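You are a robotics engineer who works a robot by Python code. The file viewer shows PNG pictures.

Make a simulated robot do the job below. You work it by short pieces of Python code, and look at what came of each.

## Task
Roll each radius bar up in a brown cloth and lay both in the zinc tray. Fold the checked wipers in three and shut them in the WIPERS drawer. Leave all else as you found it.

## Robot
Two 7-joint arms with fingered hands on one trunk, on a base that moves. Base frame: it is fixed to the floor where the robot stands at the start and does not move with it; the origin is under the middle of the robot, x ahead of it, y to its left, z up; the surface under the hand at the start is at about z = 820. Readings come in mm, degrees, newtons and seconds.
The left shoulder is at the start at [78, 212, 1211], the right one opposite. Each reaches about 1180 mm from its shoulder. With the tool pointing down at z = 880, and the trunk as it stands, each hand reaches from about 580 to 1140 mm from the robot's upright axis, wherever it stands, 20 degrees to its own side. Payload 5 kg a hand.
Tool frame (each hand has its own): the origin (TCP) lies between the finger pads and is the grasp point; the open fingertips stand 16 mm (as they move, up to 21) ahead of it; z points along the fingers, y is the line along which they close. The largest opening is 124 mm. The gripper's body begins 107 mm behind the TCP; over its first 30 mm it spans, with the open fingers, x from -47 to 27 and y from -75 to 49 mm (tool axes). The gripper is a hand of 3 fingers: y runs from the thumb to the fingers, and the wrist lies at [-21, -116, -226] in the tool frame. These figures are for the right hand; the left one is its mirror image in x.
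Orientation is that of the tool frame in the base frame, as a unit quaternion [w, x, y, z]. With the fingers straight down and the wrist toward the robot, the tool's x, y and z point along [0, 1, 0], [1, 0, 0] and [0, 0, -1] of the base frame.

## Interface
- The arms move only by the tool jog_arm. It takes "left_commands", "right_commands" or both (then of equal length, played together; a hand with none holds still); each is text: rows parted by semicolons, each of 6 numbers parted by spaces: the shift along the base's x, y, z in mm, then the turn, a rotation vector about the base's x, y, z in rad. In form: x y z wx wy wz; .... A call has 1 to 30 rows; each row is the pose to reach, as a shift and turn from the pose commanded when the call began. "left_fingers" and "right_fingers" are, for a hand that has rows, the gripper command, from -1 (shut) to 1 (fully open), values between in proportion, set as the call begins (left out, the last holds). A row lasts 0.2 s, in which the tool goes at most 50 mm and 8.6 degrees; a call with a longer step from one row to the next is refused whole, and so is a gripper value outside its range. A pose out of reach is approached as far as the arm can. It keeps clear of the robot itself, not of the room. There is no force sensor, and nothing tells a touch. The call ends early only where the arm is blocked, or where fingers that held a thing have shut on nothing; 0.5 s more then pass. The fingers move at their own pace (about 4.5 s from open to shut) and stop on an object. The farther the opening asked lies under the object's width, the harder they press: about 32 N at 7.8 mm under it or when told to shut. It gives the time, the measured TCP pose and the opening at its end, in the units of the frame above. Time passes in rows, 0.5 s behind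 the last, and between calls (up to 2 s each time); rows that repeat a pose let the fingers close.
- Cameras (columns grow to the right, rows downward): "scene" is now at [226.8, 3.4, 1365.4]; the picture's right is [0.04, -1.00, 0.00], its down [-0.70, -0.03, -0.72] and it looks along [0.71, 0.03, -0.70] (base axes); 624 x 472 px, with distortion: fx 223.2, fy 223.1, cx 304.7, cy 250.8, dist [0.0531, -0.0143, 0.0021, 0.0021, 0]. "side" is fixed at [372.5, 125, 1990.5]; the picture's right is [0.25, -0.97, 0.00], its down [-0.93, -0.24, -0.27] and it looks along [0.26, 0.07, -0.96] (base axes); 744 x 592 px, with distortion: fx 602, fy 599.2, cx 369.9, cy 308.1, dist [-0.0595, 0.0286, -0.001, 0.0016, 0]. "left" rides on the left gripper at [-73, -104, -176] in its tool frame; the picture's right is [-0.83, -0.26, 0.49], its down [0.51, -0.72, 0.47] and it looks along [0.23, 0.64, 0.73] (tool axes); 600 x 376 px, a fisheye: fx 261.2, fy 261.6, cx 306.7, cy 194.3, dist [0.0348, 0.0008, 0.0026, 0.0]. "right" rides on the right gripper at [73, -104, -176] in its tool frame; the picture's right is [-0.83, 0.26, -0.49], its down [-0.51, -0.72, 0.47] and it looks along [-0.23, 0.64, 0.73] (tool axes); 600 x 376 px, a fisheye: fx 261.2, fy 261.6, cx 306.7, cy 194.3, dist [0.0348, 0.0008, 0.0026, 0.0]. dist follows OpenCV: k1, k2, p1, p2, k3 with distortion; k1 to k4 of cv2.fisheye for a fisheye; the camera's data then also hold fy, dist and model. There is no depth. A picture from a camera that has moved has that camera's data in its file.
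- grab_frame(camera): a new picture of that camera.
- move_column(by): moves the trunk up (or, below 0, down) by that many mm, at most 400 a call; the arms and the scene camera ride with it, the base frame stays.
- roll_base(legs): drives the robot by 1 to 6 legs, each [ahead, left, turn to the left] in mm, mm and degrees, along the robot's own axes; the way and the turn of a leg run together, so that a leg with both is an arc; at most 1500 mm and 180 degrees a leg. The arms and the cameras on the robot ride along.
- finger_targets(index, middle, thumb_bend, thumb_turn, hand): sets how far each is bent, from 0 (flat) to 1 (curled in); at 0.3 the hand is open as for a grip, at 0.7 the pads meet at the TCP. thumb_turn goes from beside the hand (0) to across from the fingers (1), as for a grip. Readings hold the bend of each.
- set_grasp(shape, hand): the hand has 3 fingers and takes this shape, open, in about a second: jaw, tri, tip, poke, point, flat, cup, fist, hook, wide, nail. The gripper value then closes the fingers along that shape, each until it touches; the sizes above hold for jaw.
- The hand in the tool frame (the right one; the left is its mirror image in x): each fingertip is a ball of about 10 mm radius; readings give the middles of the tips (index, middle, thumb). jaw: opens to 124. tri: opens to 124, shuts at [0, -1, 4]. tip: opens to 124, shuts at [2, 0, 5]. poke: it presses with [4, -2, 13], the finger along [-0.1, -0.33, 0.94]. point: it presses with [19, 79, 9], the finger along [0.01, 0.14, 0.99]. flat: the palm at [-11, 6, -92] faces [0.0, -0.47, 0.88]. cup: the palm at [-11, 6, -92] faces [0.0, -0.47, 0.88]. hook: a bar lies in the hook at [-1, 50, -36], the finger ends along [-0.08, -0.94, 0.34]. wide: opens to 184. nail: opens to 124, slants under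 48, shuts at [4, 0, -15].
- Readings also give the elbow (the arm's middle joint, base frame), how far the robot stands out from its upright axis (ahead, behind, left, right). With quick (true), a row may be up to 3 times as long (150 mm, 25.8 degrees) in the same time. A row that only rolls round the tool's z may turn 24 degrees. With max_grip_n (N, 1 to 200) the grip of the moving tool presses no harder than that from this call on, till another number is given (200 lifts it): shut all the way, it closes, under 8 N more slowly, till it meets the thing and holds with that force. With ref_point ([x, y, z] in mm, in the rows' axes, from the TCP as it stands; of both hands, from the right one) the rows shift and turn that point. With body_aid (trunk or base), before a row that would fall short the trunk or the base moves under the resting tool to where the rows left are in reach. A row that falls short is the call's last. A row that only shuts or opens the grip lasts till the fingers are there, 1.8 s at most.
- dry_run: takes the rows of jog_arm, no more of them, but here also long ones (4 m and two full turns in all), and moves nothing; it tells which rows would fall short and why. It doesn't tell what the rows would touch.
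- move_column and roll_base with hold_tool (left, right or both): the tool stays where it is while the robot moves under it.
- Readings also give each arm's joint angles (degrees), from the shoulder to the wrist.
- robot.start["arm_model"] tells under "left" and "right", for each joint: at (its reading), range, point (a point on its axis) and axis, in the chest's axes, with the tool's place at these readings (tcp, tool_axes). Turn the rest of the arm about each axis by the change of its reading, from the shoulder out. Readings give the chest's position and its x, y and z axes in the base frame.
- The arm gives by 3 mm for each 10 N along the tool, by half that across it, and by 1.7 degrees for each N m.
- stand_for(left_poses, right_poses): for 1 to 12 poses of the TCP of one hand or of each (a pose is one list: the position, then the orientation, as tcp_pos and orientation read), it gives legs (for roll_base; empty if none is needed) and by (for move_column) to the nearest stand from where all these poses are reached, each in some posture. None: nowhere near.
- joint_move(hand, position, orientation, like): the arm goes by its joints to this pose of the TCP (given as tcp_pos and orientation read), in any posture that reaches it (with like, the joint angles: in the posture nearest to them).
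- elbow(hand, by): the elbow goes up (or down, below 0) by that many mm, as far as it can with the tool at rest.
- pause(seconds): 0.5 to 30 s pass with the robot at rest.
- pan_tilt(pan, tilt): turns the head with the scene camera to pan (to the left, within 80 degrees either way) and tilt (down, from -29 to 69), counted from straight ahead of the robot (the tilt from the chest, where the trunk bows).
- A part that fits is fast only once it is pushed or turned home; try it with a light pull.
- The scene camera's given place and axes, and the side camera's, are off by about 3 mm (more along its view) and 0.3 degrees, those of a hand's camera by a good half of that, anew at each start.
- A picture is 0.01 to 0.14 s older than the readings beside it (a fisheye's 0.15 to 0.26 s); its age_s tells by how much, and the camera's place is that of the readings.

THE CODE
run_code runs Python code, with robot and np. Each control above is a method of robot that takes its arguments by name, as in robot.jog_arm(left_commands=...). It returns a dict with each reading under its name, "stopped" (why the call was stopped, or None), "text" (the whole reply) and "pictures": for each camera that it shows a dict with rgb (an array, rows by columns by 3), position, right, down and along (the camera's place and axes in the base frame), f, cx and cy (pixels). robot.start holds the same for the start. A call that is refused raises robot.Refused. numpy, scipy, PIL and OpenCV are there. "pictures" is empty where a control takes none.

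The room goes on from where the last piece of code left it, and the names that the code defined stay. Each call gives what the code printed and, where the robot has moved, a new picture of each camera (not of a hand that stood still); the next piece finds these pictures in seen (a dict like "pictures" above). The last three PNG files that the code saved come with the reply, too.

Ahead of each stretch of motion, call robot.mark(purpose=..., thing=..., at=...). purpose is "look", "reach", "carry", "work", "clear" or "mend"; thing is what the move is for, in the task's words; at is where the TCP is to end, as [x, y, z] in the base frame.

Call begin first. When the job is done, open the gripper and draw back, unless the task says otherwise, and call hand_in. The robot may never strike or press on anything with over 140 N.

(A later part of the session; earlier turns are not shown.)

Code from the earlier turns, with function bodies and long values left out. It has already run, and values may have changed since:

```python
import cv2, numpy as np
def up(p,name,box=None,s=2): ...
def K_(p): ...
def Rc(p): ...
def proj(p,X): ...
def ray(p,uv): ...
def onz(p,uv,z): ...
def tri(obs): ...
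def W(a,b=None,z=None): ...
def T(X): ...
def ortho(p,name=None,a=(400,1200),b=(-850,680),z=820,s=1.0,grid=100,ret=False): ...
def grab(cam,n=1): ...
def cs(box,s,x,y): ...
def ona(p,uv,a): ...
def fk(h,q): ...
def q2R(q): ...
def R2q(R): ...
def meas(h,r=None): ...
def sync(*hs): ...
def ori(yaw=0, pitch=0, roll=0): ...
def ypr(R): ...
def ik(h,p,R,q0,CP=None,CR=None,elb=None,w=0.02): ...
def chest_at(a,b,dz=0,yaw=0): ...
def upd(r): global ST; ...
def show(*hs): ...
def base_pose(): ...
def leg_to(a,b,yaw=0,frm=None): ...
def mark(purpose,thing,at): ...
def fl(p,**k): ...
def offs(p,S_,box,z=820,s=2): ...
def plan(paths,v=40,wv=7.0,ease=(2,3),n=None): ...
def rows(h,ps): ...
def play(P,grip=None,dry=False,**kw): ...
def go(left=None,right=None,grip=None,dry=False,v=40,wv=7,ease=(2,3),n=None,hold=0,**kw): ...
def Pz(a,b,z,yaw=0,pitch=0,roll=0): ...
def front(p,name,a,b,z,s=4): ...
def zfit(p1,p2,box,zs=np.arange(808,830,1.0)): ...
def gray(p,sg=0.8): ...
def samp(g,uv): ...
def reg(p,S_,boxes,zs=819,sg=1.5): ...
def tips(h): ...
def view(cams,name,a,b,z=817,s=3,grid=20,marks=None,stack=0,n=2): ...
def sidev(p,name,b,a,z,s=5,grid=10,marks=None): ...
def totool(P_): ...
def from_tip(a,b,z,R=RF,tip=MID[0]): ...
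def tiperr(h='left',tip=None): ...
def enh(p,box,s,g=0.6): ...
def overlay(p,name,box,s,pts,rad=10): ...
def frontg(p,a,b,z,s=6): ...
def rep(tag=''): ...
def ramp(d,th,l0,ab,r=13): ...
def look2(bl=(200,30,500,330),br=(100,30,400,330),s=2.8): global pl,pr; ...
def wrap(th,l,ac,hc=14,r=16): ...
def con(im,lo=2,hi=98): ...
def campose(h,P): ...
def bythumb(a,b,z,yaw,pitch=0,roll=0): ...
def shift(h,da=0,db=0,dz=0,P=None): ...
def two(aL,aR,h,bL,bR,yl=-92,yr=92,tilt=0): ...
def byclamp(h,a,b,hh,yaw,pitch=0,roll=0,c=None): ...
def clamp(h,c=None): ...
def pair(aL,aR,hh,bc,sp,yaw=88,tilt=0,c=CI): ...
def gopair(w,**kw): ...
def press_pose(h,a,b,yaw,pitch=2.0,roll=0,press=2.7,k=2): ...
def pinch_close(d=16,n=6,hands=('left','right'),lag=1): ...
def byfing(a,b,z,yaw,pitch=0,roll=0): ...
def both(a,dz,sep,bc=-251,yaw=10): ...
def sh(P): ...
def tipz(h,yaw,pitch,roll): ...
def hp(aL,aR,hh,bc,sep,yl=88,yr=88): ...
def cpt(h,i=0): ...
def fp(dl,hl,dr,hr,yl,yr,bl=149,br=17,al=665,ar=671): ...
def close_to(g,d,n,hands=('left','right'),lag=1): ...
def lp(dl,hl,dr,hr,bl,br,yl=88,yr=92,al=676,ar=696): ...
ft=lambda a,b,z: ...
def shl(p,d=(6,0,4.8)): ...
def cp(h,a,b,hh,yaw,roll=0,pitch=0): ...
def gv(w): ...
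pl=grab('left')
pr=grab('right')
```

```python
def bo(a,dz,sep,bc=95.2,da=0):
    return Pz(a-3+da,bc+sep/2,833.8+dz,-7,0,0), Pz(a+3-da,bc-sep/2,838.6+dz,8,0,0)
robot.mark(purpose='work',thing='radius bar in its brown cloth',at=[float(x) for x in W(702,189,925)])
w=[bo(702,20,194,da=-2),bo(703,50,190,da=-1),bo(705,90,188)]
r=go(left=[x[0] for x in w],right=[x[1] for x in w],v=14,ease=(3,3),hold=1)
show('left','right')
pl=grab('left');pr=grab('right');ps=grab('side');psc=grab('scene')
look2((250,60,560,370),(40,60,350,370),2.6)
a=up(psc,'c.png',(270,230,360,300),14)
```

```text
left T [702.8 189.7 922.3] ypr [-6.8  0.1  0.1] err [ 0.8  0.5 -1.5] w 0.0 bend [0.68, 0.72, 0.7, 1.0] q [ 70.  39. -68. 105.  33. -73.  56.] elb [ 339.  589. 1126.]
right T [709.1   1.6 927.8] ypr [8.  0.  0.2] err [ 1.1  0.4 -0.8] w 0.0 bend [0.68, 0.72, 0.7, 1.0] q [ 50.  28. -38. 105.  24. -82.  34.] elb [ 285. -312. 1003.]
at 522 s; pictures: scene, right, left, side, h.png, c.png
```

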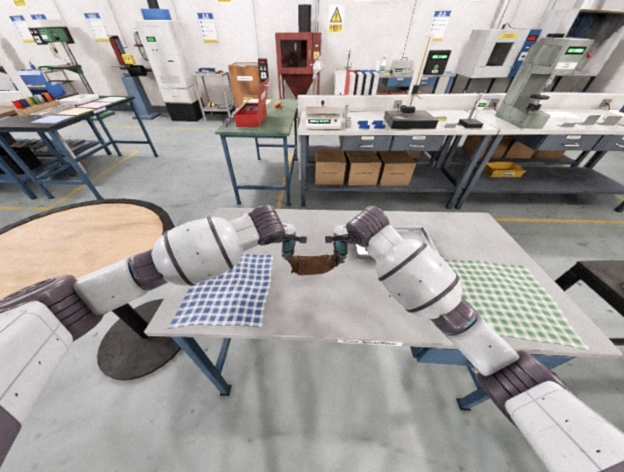

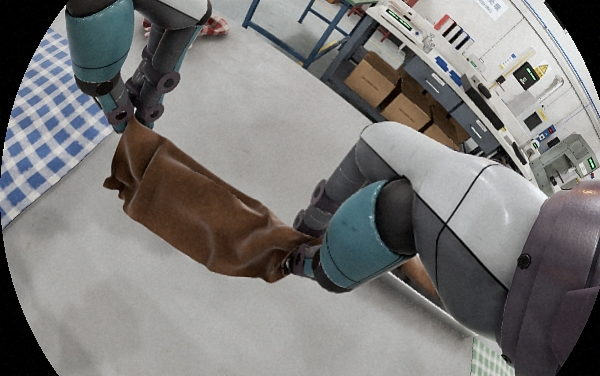

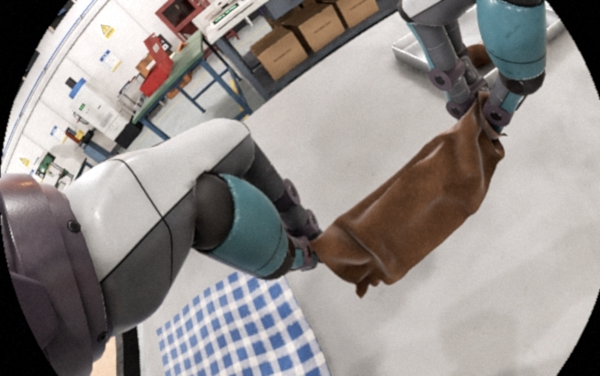

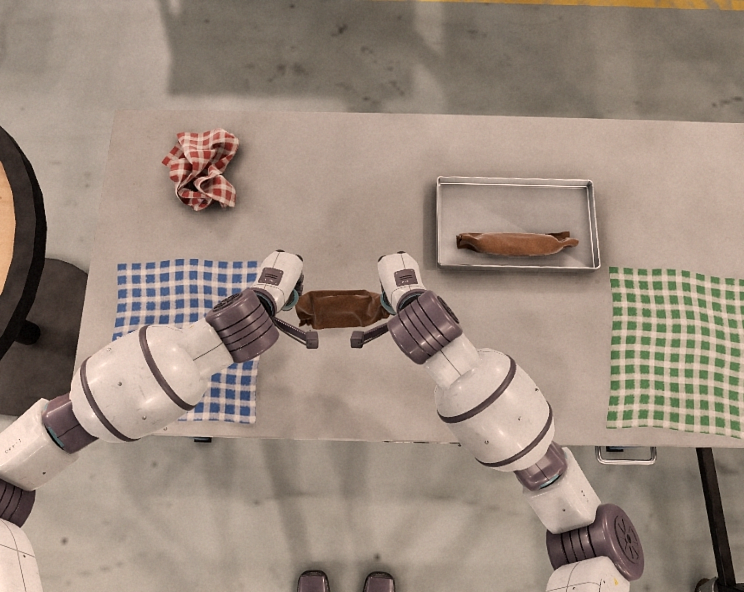

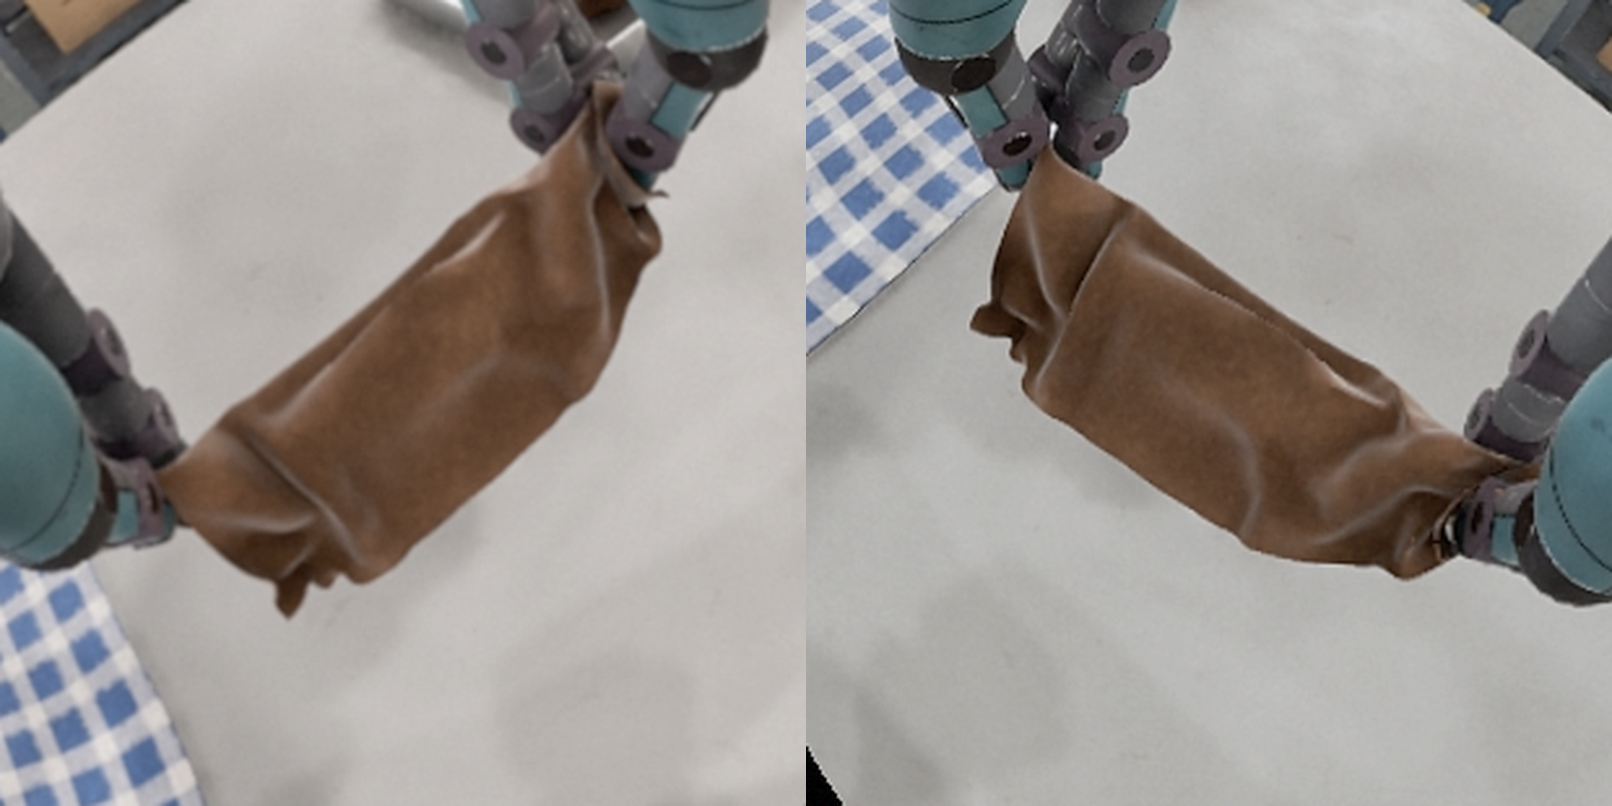

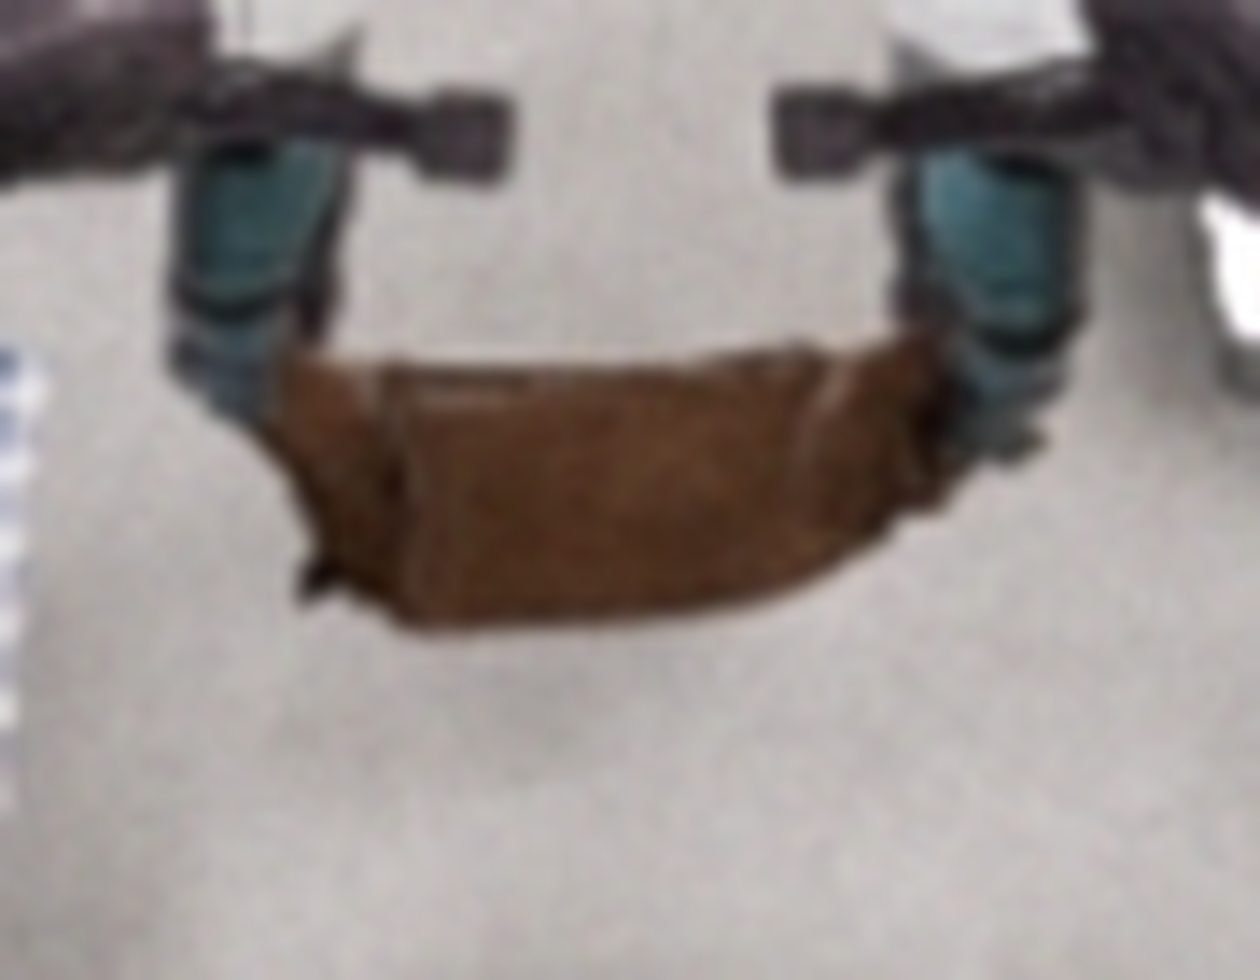

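```python
def L(x,y): return (250+x/2.6,60+y/2.6)
def R(x,y): return (40+(x-806)/2.6,60+y/2.6)
def S(x,y): return (270+x/14,230+y/14)
def tt(l):
    o=tri(l); 
    return o
for nm,l in [('tip',[(pl,L(290,615)),(pr,R(972,328)),(psc,S(300,600))]),('corner2',[(pl,L(362,582)),(pr,R(1026,392)),(psc,S(410,630))]),('edge',[(pl,L(578,400)),(pr,R(1248,545))]),('rc',[(pl,L(660,250)),(pr,R(1410,577))]),('topL',[(pl,L(228,412)),(pr,R(1132,203)),(psc,S(395,360))]),('topR',[(pl,L(505,190)),(pr,R(1385,375)),(psc,S(800,345))])]:
    o=tri(l); print(nm,o if not isinstance(o,tuple) else (T(o[0]).round(1),o[1]))
view([ps],'s.png',(600,780),(-60,240),z=880,s=4)
```

```text
tip (array([654.5, 174.7, 888.9]), [array([ 0.2, -3. ]), array([-1.8,  1.5]), array([-0.3, -0. ])])
corner2 (array([653.8, 148.5, 878.8]), [array([ 2.4, -4.6]), array([-1.9,  1.2]), array([-0.9,  0. ])])
edge (array([663.3,  56. , 868. ]), [array([-1.9, -2. ]), array([-1.3,  2.4])])
rc (array([674.5,   8. , 899.7]), [array([-2.8, -3.1]), array([-2.2,  3.6])])
topL (array([711. , 153.8, 921.6]), [array([ 0.2, -3.6]), array([-2. ,  2.9]), array([-0.5, -0.2])])
topR (array([702.4,  50. , 941.7]), [array([-3.1, -3.1]), array([-0.2,  8.1]), array([-0.8, -0.5])])
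at 522 s; pictures: s.png
```

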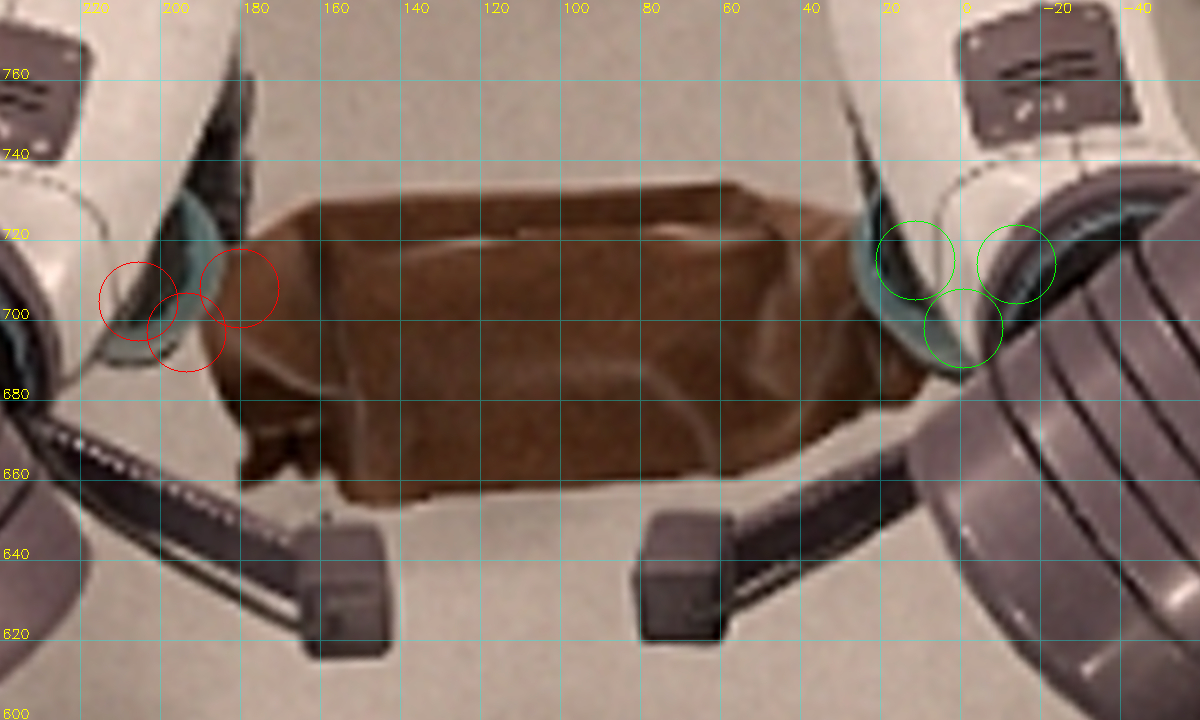

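```python
def bo(a,dz,sep,bc=95.2,pitch=0,da=0):
    return Pz(a-3+da,bc+sep/2,833.8+dz,-7,pitch,0), Pz(a+3-da,bc-sep/2,838.6+dz,8,pitch,0)
robot.mark(purpose='carry',thing='radius bar in its brown cloth',at=[float(x) for x in W(880,189,955)])
w=[bo(780,105,188,pitch=18),bo(880,122,188,pitch=40)]
r=go(left=[x[0] for x in w],right=[x[1] for x in w],v=22,wv=5,ease=(3,3),hold=1,dry=True)
```

```text
DRY 13 every row is in reach
left fingertips at the last pose, as now bent (base frame): [[822.0, 375.0, 955.0], [814.0, 399.0, 953.0], [809.0, 385.0, 948.0]]
right fingertips at the last pose, as now bent (base frame): [[866.0, 212.0, 960.0], [869.0, 187.0, 959.0], [855.0, 197.0, 950.0]]
at 522 s; pictures: scene, side
```

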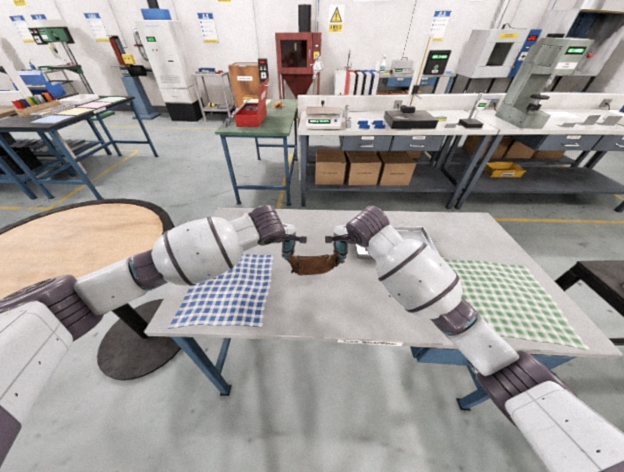

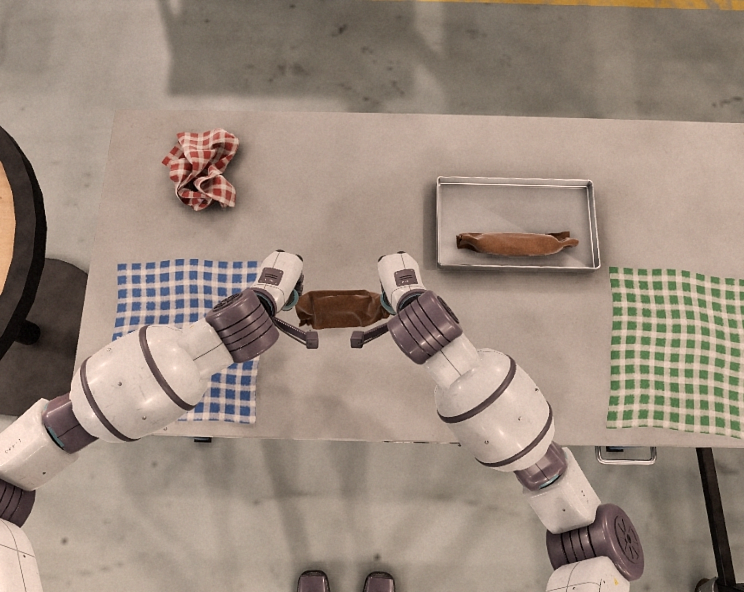

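```python
robot.mark(purpose='carry',thing='radius bar in its brown cloth',at=[float(x) for x in W(880,189,934)])
w=[bo(780,94,188,pitch=18),bo(880,100,188,pitch=40)]
r=go(left=[x[0] for x in w],right=[x[1] for x in w],v=20,wv=4.5,ease=(3,4),hold=1)
show('left','right')
pl=grab('left');pr=grab('right');ps=grab('side');psc=grab('scene')
look2((250,60,560,370),(40,60,350,370),2.6)
a=up(psc,'c.png',(270,210,360,280),14)
view([ps],'s.png',(780,960),(-60,240),z=900,s=4)
```

```text
left T [877.9 190.  932. ] ypr [-7.2 40.   0.2] err [ 0.9  0.8 -1.8] w 0.0 bend [0.68, 0.72, 0.7, 1.0] q [ 61.  32. -62.  88. -18. -41.  76.] elb [ 325.  541. 1059.]
right T [883.7   2.3 937.9] ypr [ 7.9 39.9  0. ] err [ 0.7  1.1 -0.7] w 0.0 bend [0.68, 0.72, 0.7, 1.0] q [ 46.  20. -33.  88.  -9. -35.  42.] elb [ 270. -259.  966.]
at 527 s; pictures: scene, right, left, side, h.png, c.png, s.png
```

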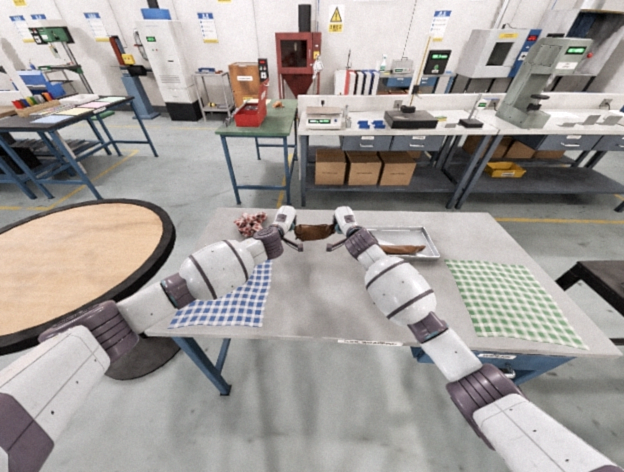

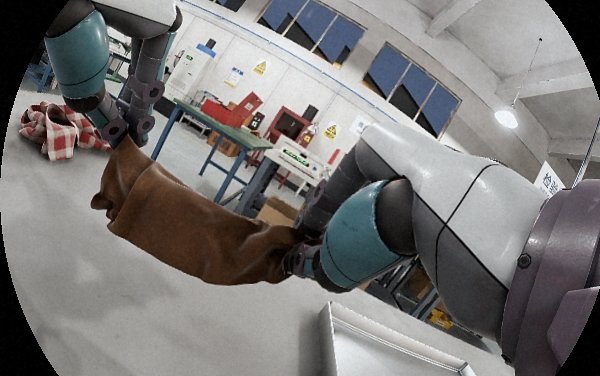

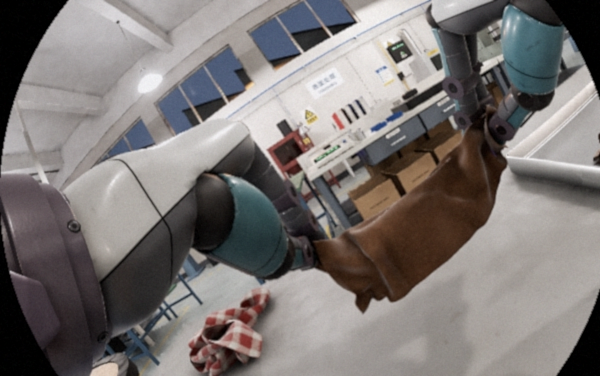

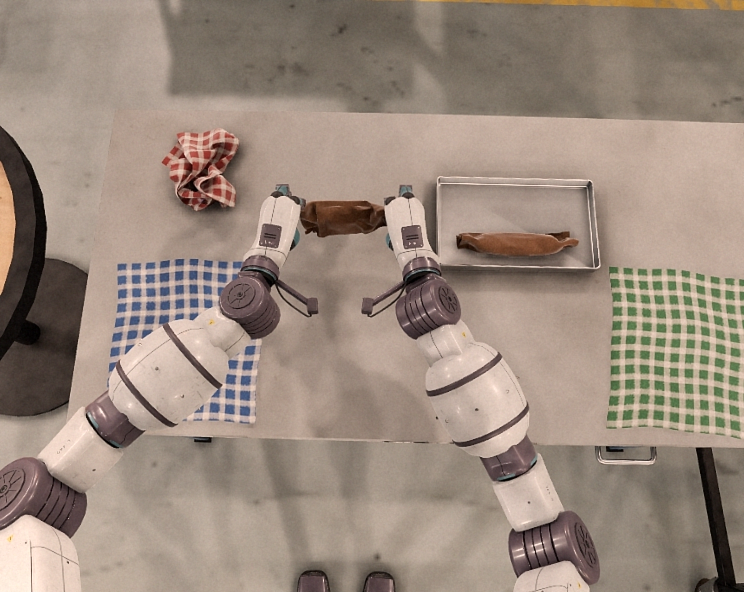

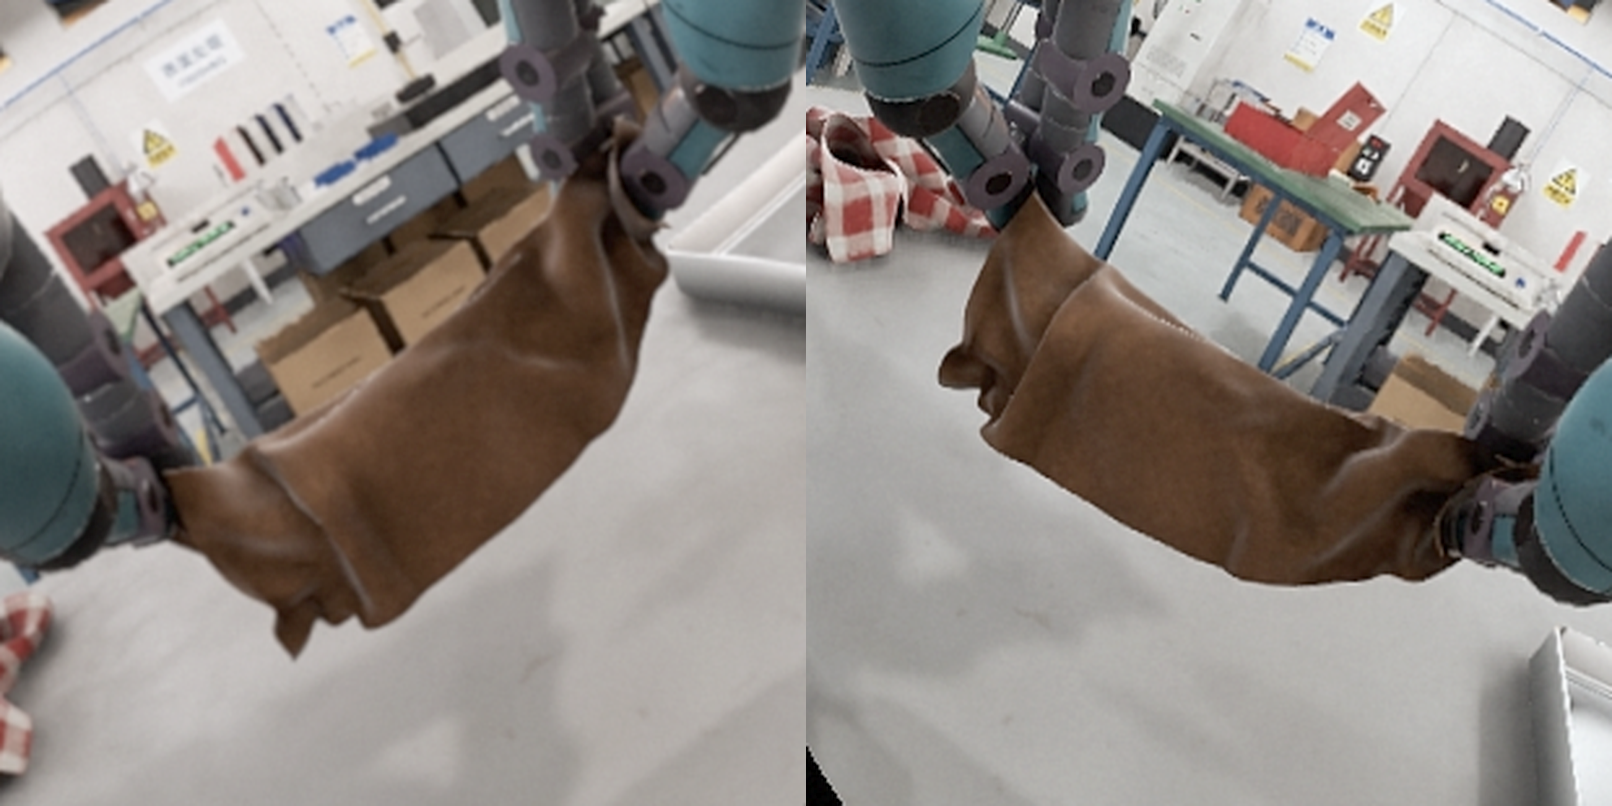

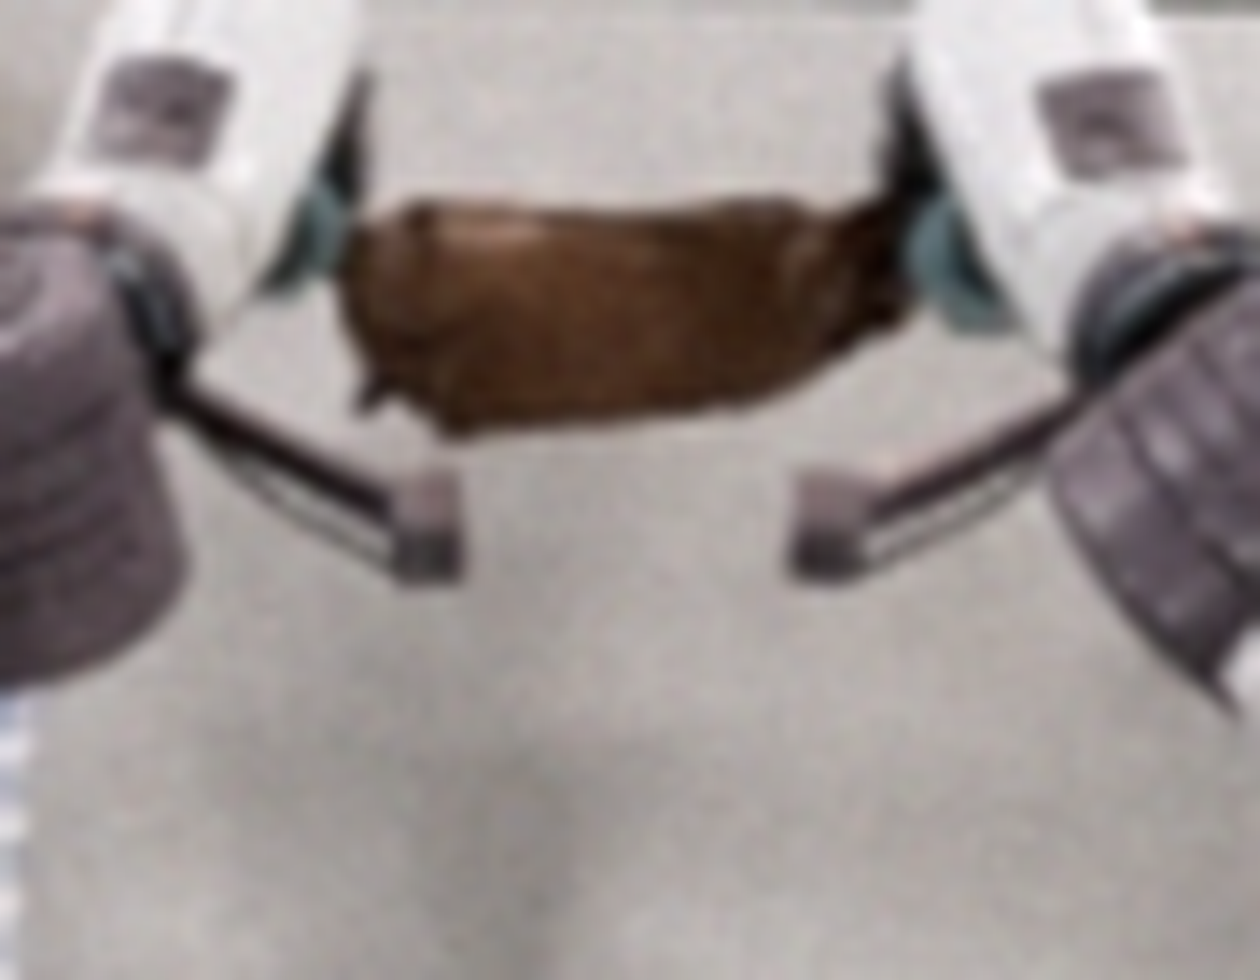

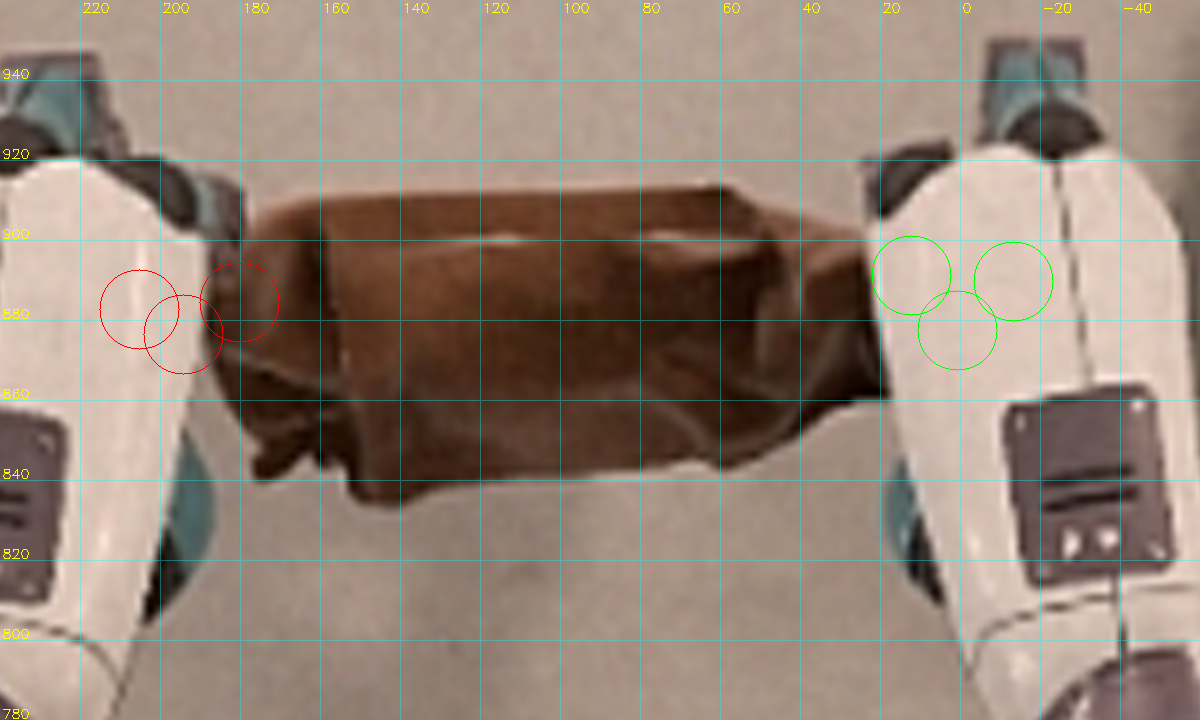

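```python
def S(x,y): return (270+x/14,210+y/14)
def SD(a,b,z): return tuple(np.ravel(proj(ps,W(a,b,z))))
for nm,l in [('tip',[(pl,L(295,657)),(pr,R(940,378)),(psc,S(358,410)),(ps,SD(840,175,900))]),('corner2',[(pl,L(368,628)),(pr,R(985,437)),(psc,S(452,440)),(ps,SD(835,150,900))]),('edge',[(pl,L(612,422)),(pr,R(1230,570)),(psc,S(745,408)),(ps,SD(843,58,900))]),('topL',[(pl,L(255,448)),(pr,R(1102,265)),(ps,SD(902,160,900))])]:
    o=tri(l); print(nm,(T(o[0]).round(1),o[1]))
```

```text
tip (array([850.6, 176.2, 873.2]), [array([-2.1, -5.8]), array([0. , 1.4]), array([-0.8,  0.8]), array([1. , 0.2])])
corner2 (array([847.2, 150.2, 868.7]), [array([ 1.7, -5. ]), array([-0.7,  1.7]), array([-1.5,  0.1]), array([1.5, 0.3])])
edge (array([849.4,  57.7, 881.4]), [array([-4.3, -3.6]), array([2.6, 4. ]), array([-0.7,  0.4]), array([0.3, 0.6])])
topL (array([891.3, 156.8, 922.1]), [array([-2.9, -1.9]), array([-1. ,  2.6]), array([0.4, 0.2])])
at 527 s; pictures: none, as the robot has not moved
```

```python
robot.mark(purpose='carry',thing='radius bar in its brown cloth',at=[float(x) for x in W(952,-157,945)])
w=[bo(955,112,188,pitch=47)]
r=go(left=[x[0] for x in w],right=[x[1] for x in w],v=20,wv=4,ease=(3,3))
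print(base_pose())
bp=base_pose()
leg=leg_to(bp[0],bp[1]-346,bp[2]) if len(bp)>2 else None
print(leg)
import inspect; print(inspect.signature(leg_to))
```

```text
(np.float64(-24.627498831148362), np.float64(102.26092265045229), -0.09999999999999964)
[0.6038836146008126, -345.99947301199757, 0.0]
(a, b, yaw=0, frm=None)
at 529 s; pictures: scene, right, left, side
```

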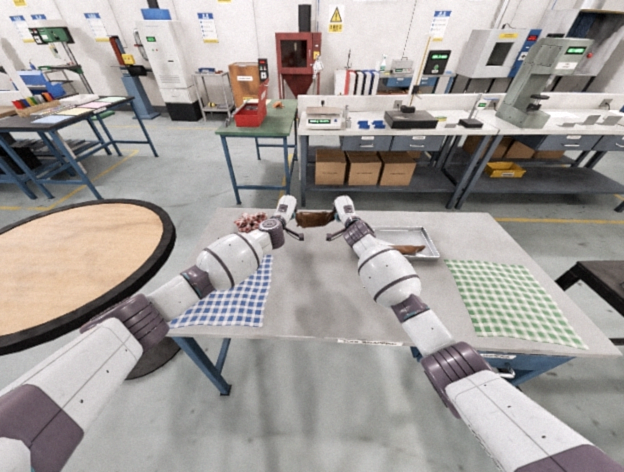

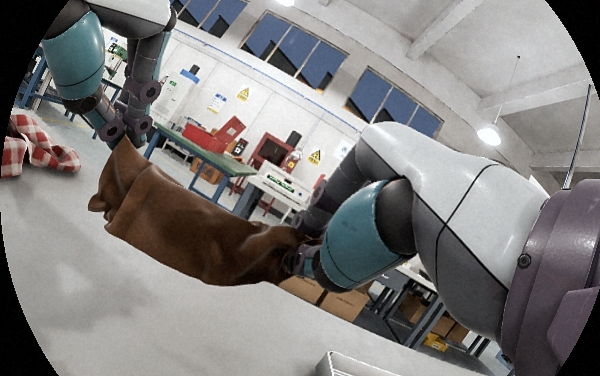

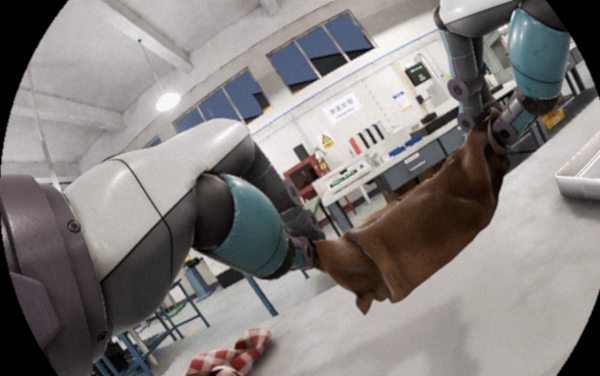

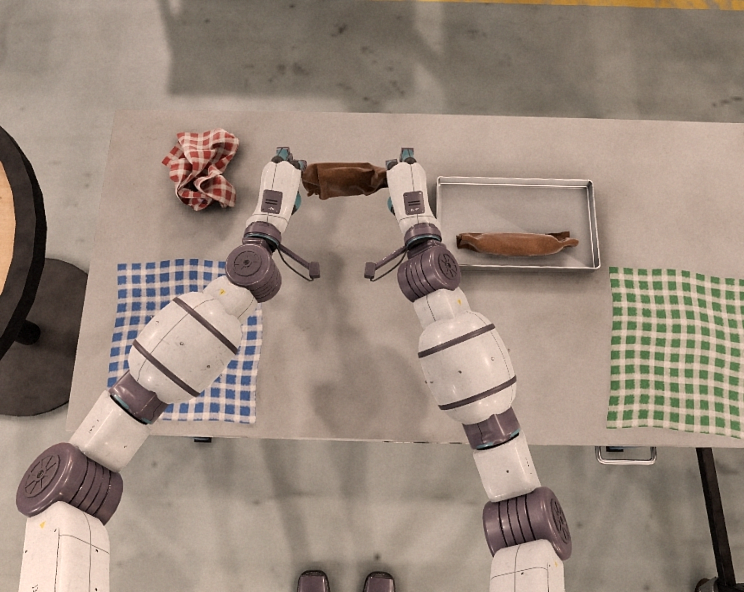

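```python
ps=grab('side')
view([ps],'s1.png',(780,1030),(-440,-60),z=850,s=3.4)
view([ps],'s2.png',(780,1030),(-440,-60),z=822,s=3.4)
r=robot.roll_base(legs=[[0.6,-346,0]]); upd(r); sync('left','right')
print(r['stopped'],base_pose()); show('left','right')
```

```text
None (np.float64(-23.820690713947467), np.float64(-245.4319145789937), -0.5)
left T [ 954.2 -160.2  943.9] ypr [-7.3 46.9  0.2] err [0. 0. 0.] w 0.0 bend [0.69, 0.72, 0.7, 1.0] q [ 62.  25. -57.  74. -31. -31.  83.] elb [ 350.  143. 1051.]
right T [ 959.2 -348.3  949.4] ypr [ 8.1 46.9 -0. ] err [0. 0. 0.] w 0.0 bend [0.68, 0.72, 0.7, 1.0] q [ 50.  15. -30.  74. -17. -22.  45.] elb [ 308. -560.  980.]
at 535 s; pictures: scene, right, left, side, s1.png, s2.png
```

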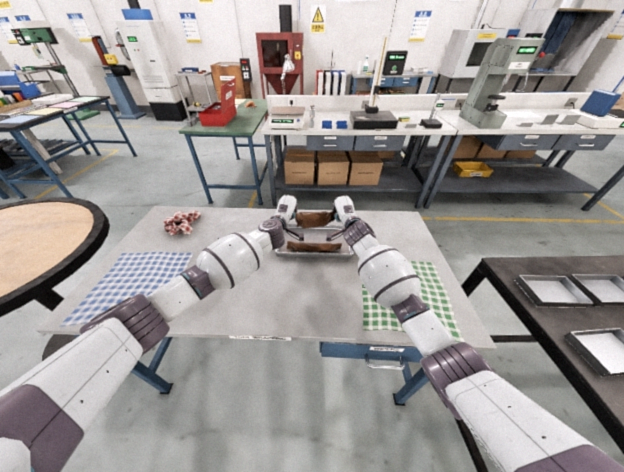

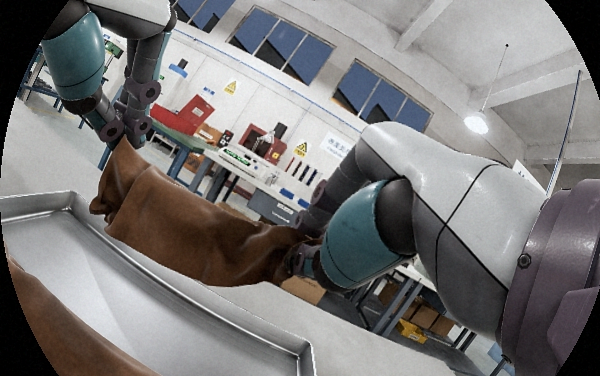

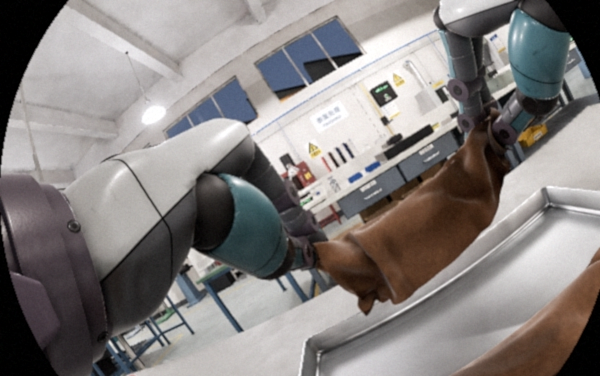

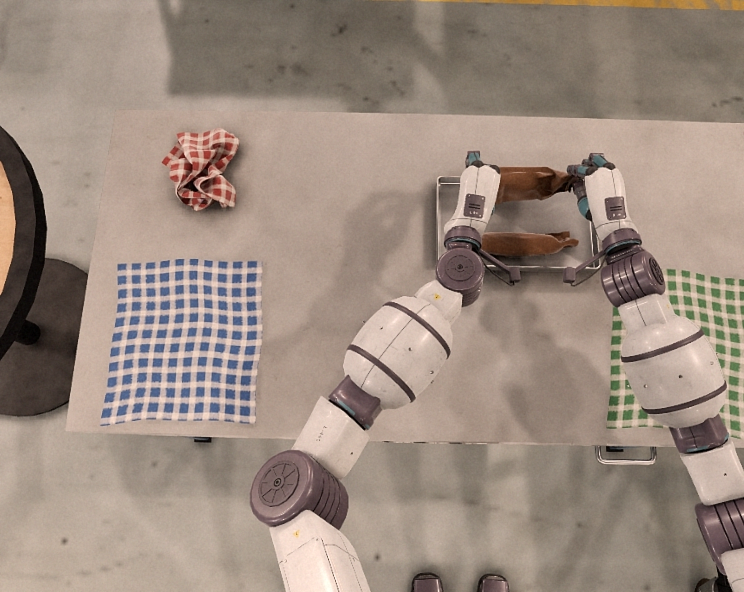

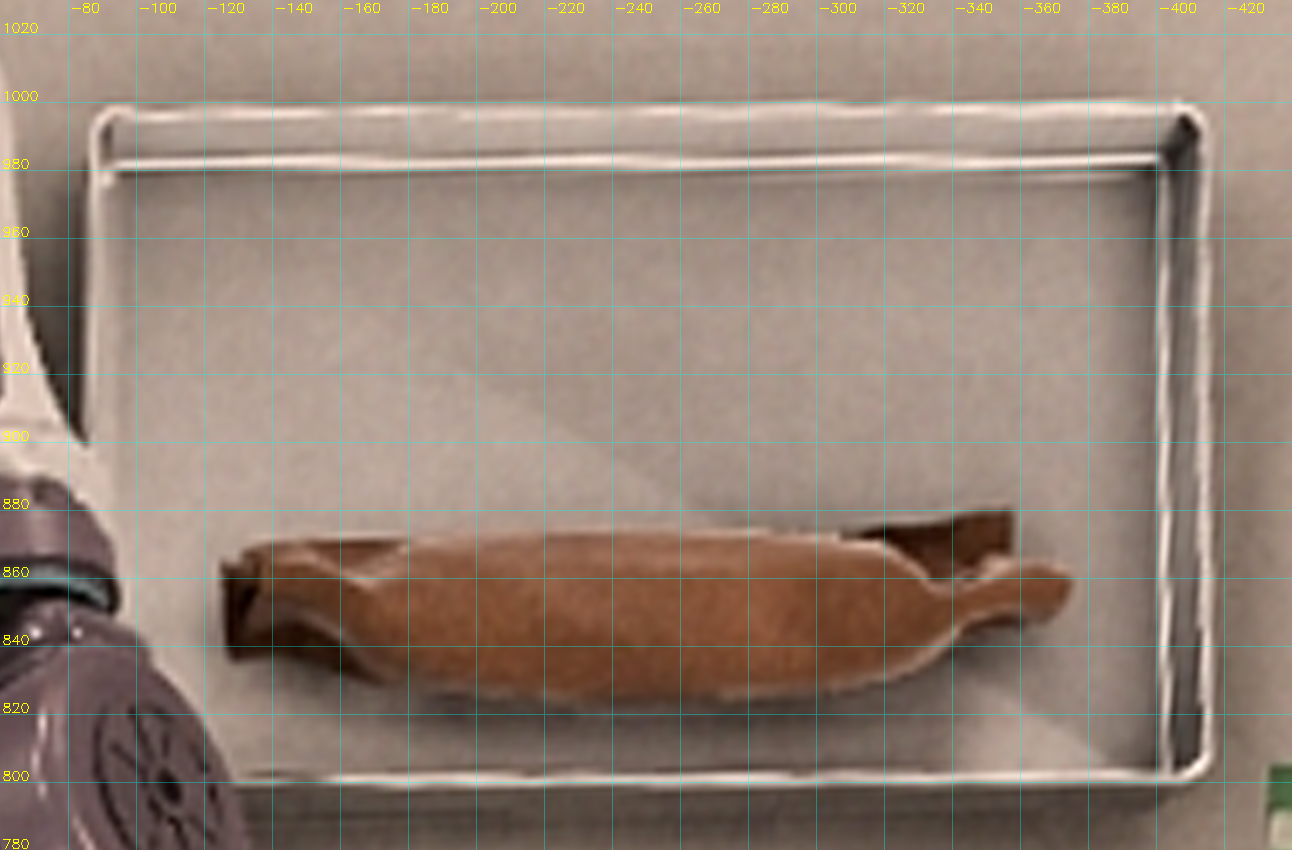

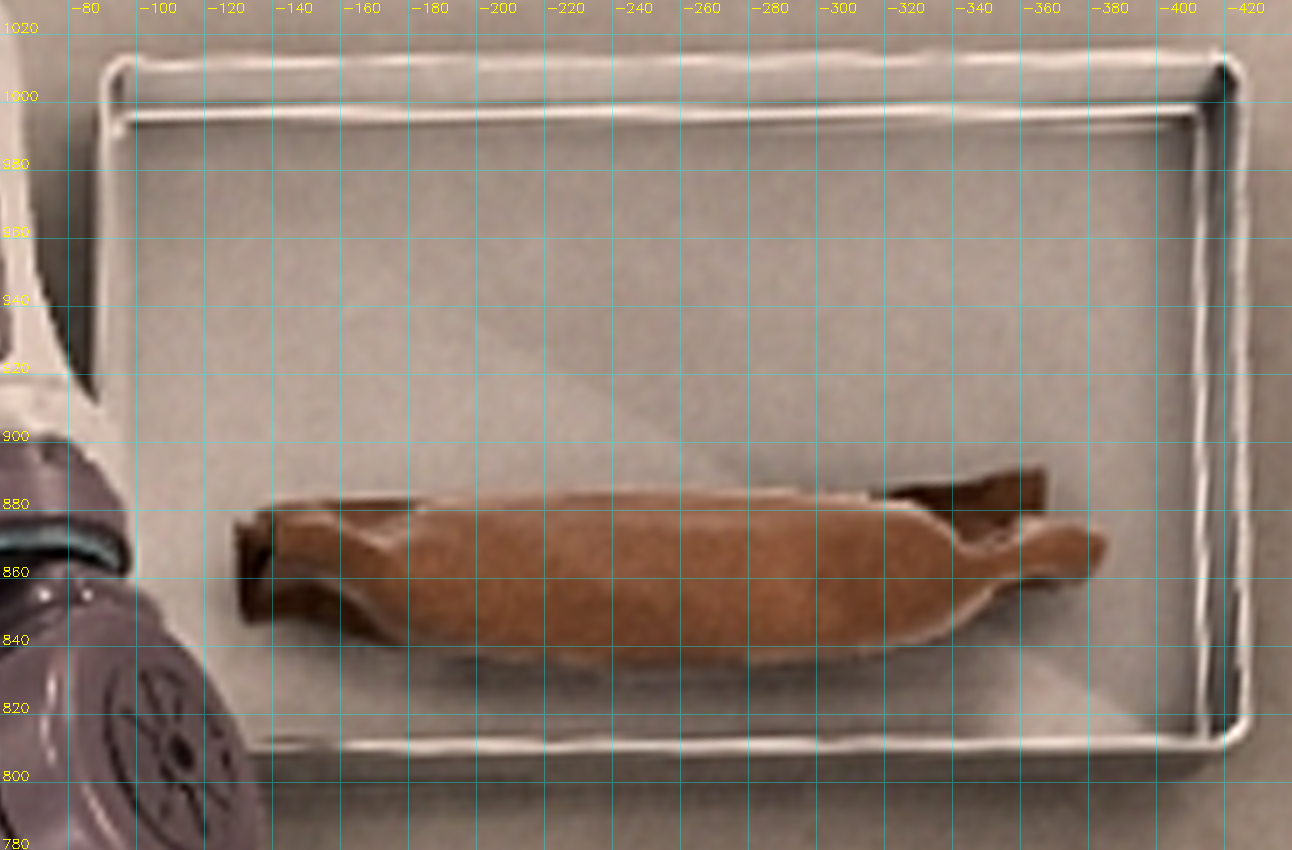

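```python
pl=grab('left');pr=grab('right');ps=grab('side');psc=grab('scene')
look2((280,80,600,376),(0,80,320,376),2.5)
view([ps],'s.png',(840,1030),(-400,-110),z=905,s=4)
print('L far-left rim',T(onz(pl,(305,340),847.5)),' far-right',T(onz(pl,(545,187),847.5)))
print('R far-left rim',T(onz(pr,(74,192),852)),' far-right',T(onz(pr,(311,343),852)))
```

```text
L far-left rim [[986.2 -93.6 847.5]]  far-right [[ 980.7 -410.   847.5]]
R far-left rim [[ 985.5 -103.5  852. ]]  far-right [[ 991.2 -415.4  852. ]]
at 538 s; pictures: h.png, s.png
```

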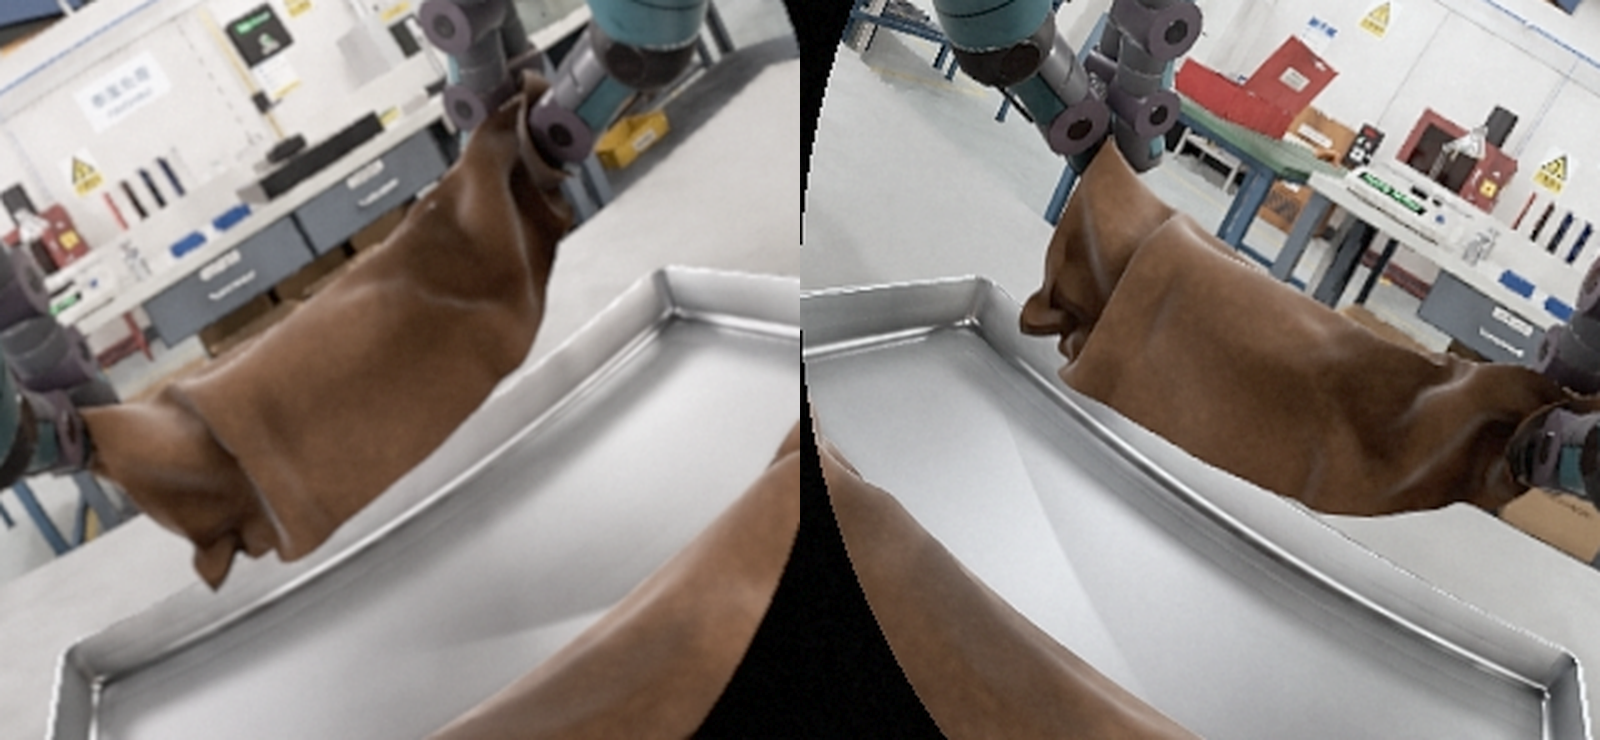

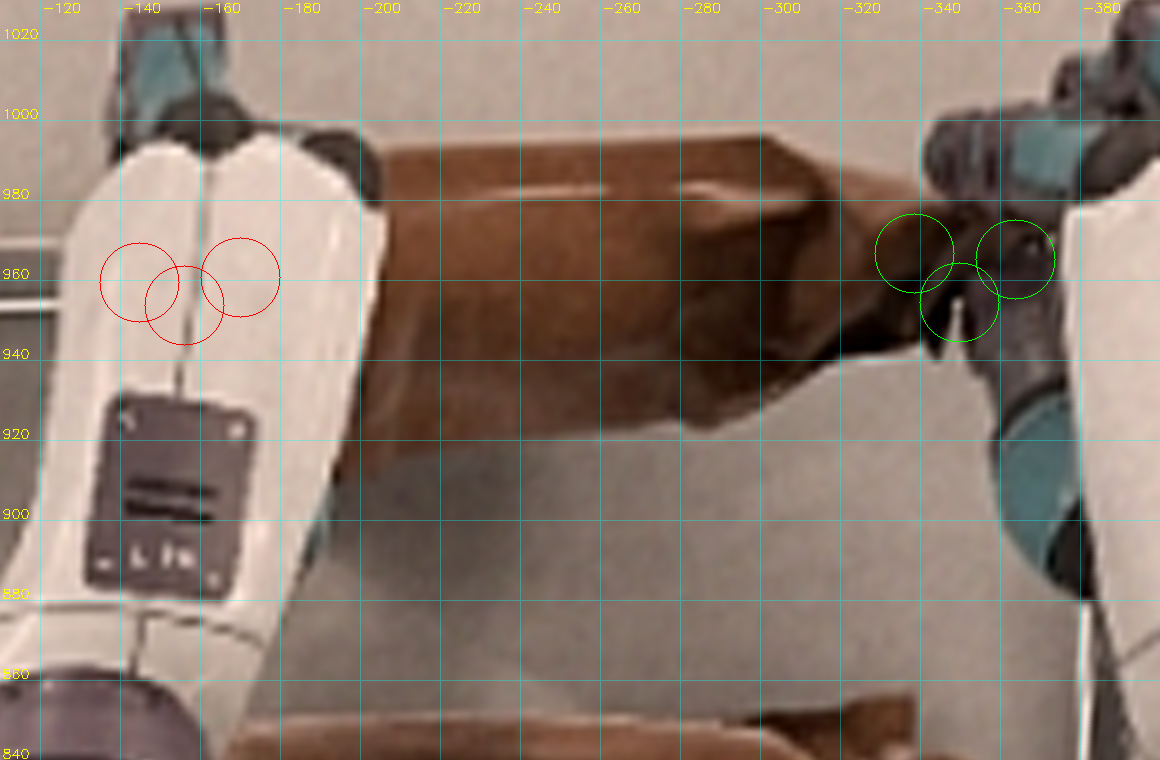

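```python
BC=-253.5
robot.mark(purpose='carry',thing='radius bar in its brown cloth',at=[float(x) for x in W(925,-159,850)])
w=[bo(961,85,188,BC,pitch=47),bo(962,55,188,BC,pitch=47)]
r=go(left=[x[0] for x in w],right=[x[1] for x in w],v=14,ease=(2,3))
show('left','right')
pl=grab('left');pr=grab('right');ps=grab('side');psc=grab('scene')
look2((280,80,600,376),(0,80,320,376),2.5)
view([ps],'s.png',(840,1030),(-400,-110),z=840,s=4)
```

```text
left T [ 958.8 -158.7  887.7] ypr [-7.1 46.7  0.1] err [-0.2  0.8 -1.1] w 0.0 bend [0.69, 0.72, 0.7, 1.0] q [ 58.  21. -54.  67. -41. -27.  90.] elb [ 341.  113. 1025.]
right T [ 964.1 -346.4  892.9] ypr [ 7.9 46.8 -0.1] err [-0.9  1.1 -0.7] w 0.0 bend [0.68, 0.72, 0.7, 1.0] q [ 49.  10. -25.  66. -23. -14.  45.] elb [ 300. -527.  966.]
at 541 s; pictures: scene, right, left, side, h.png, s.png
```

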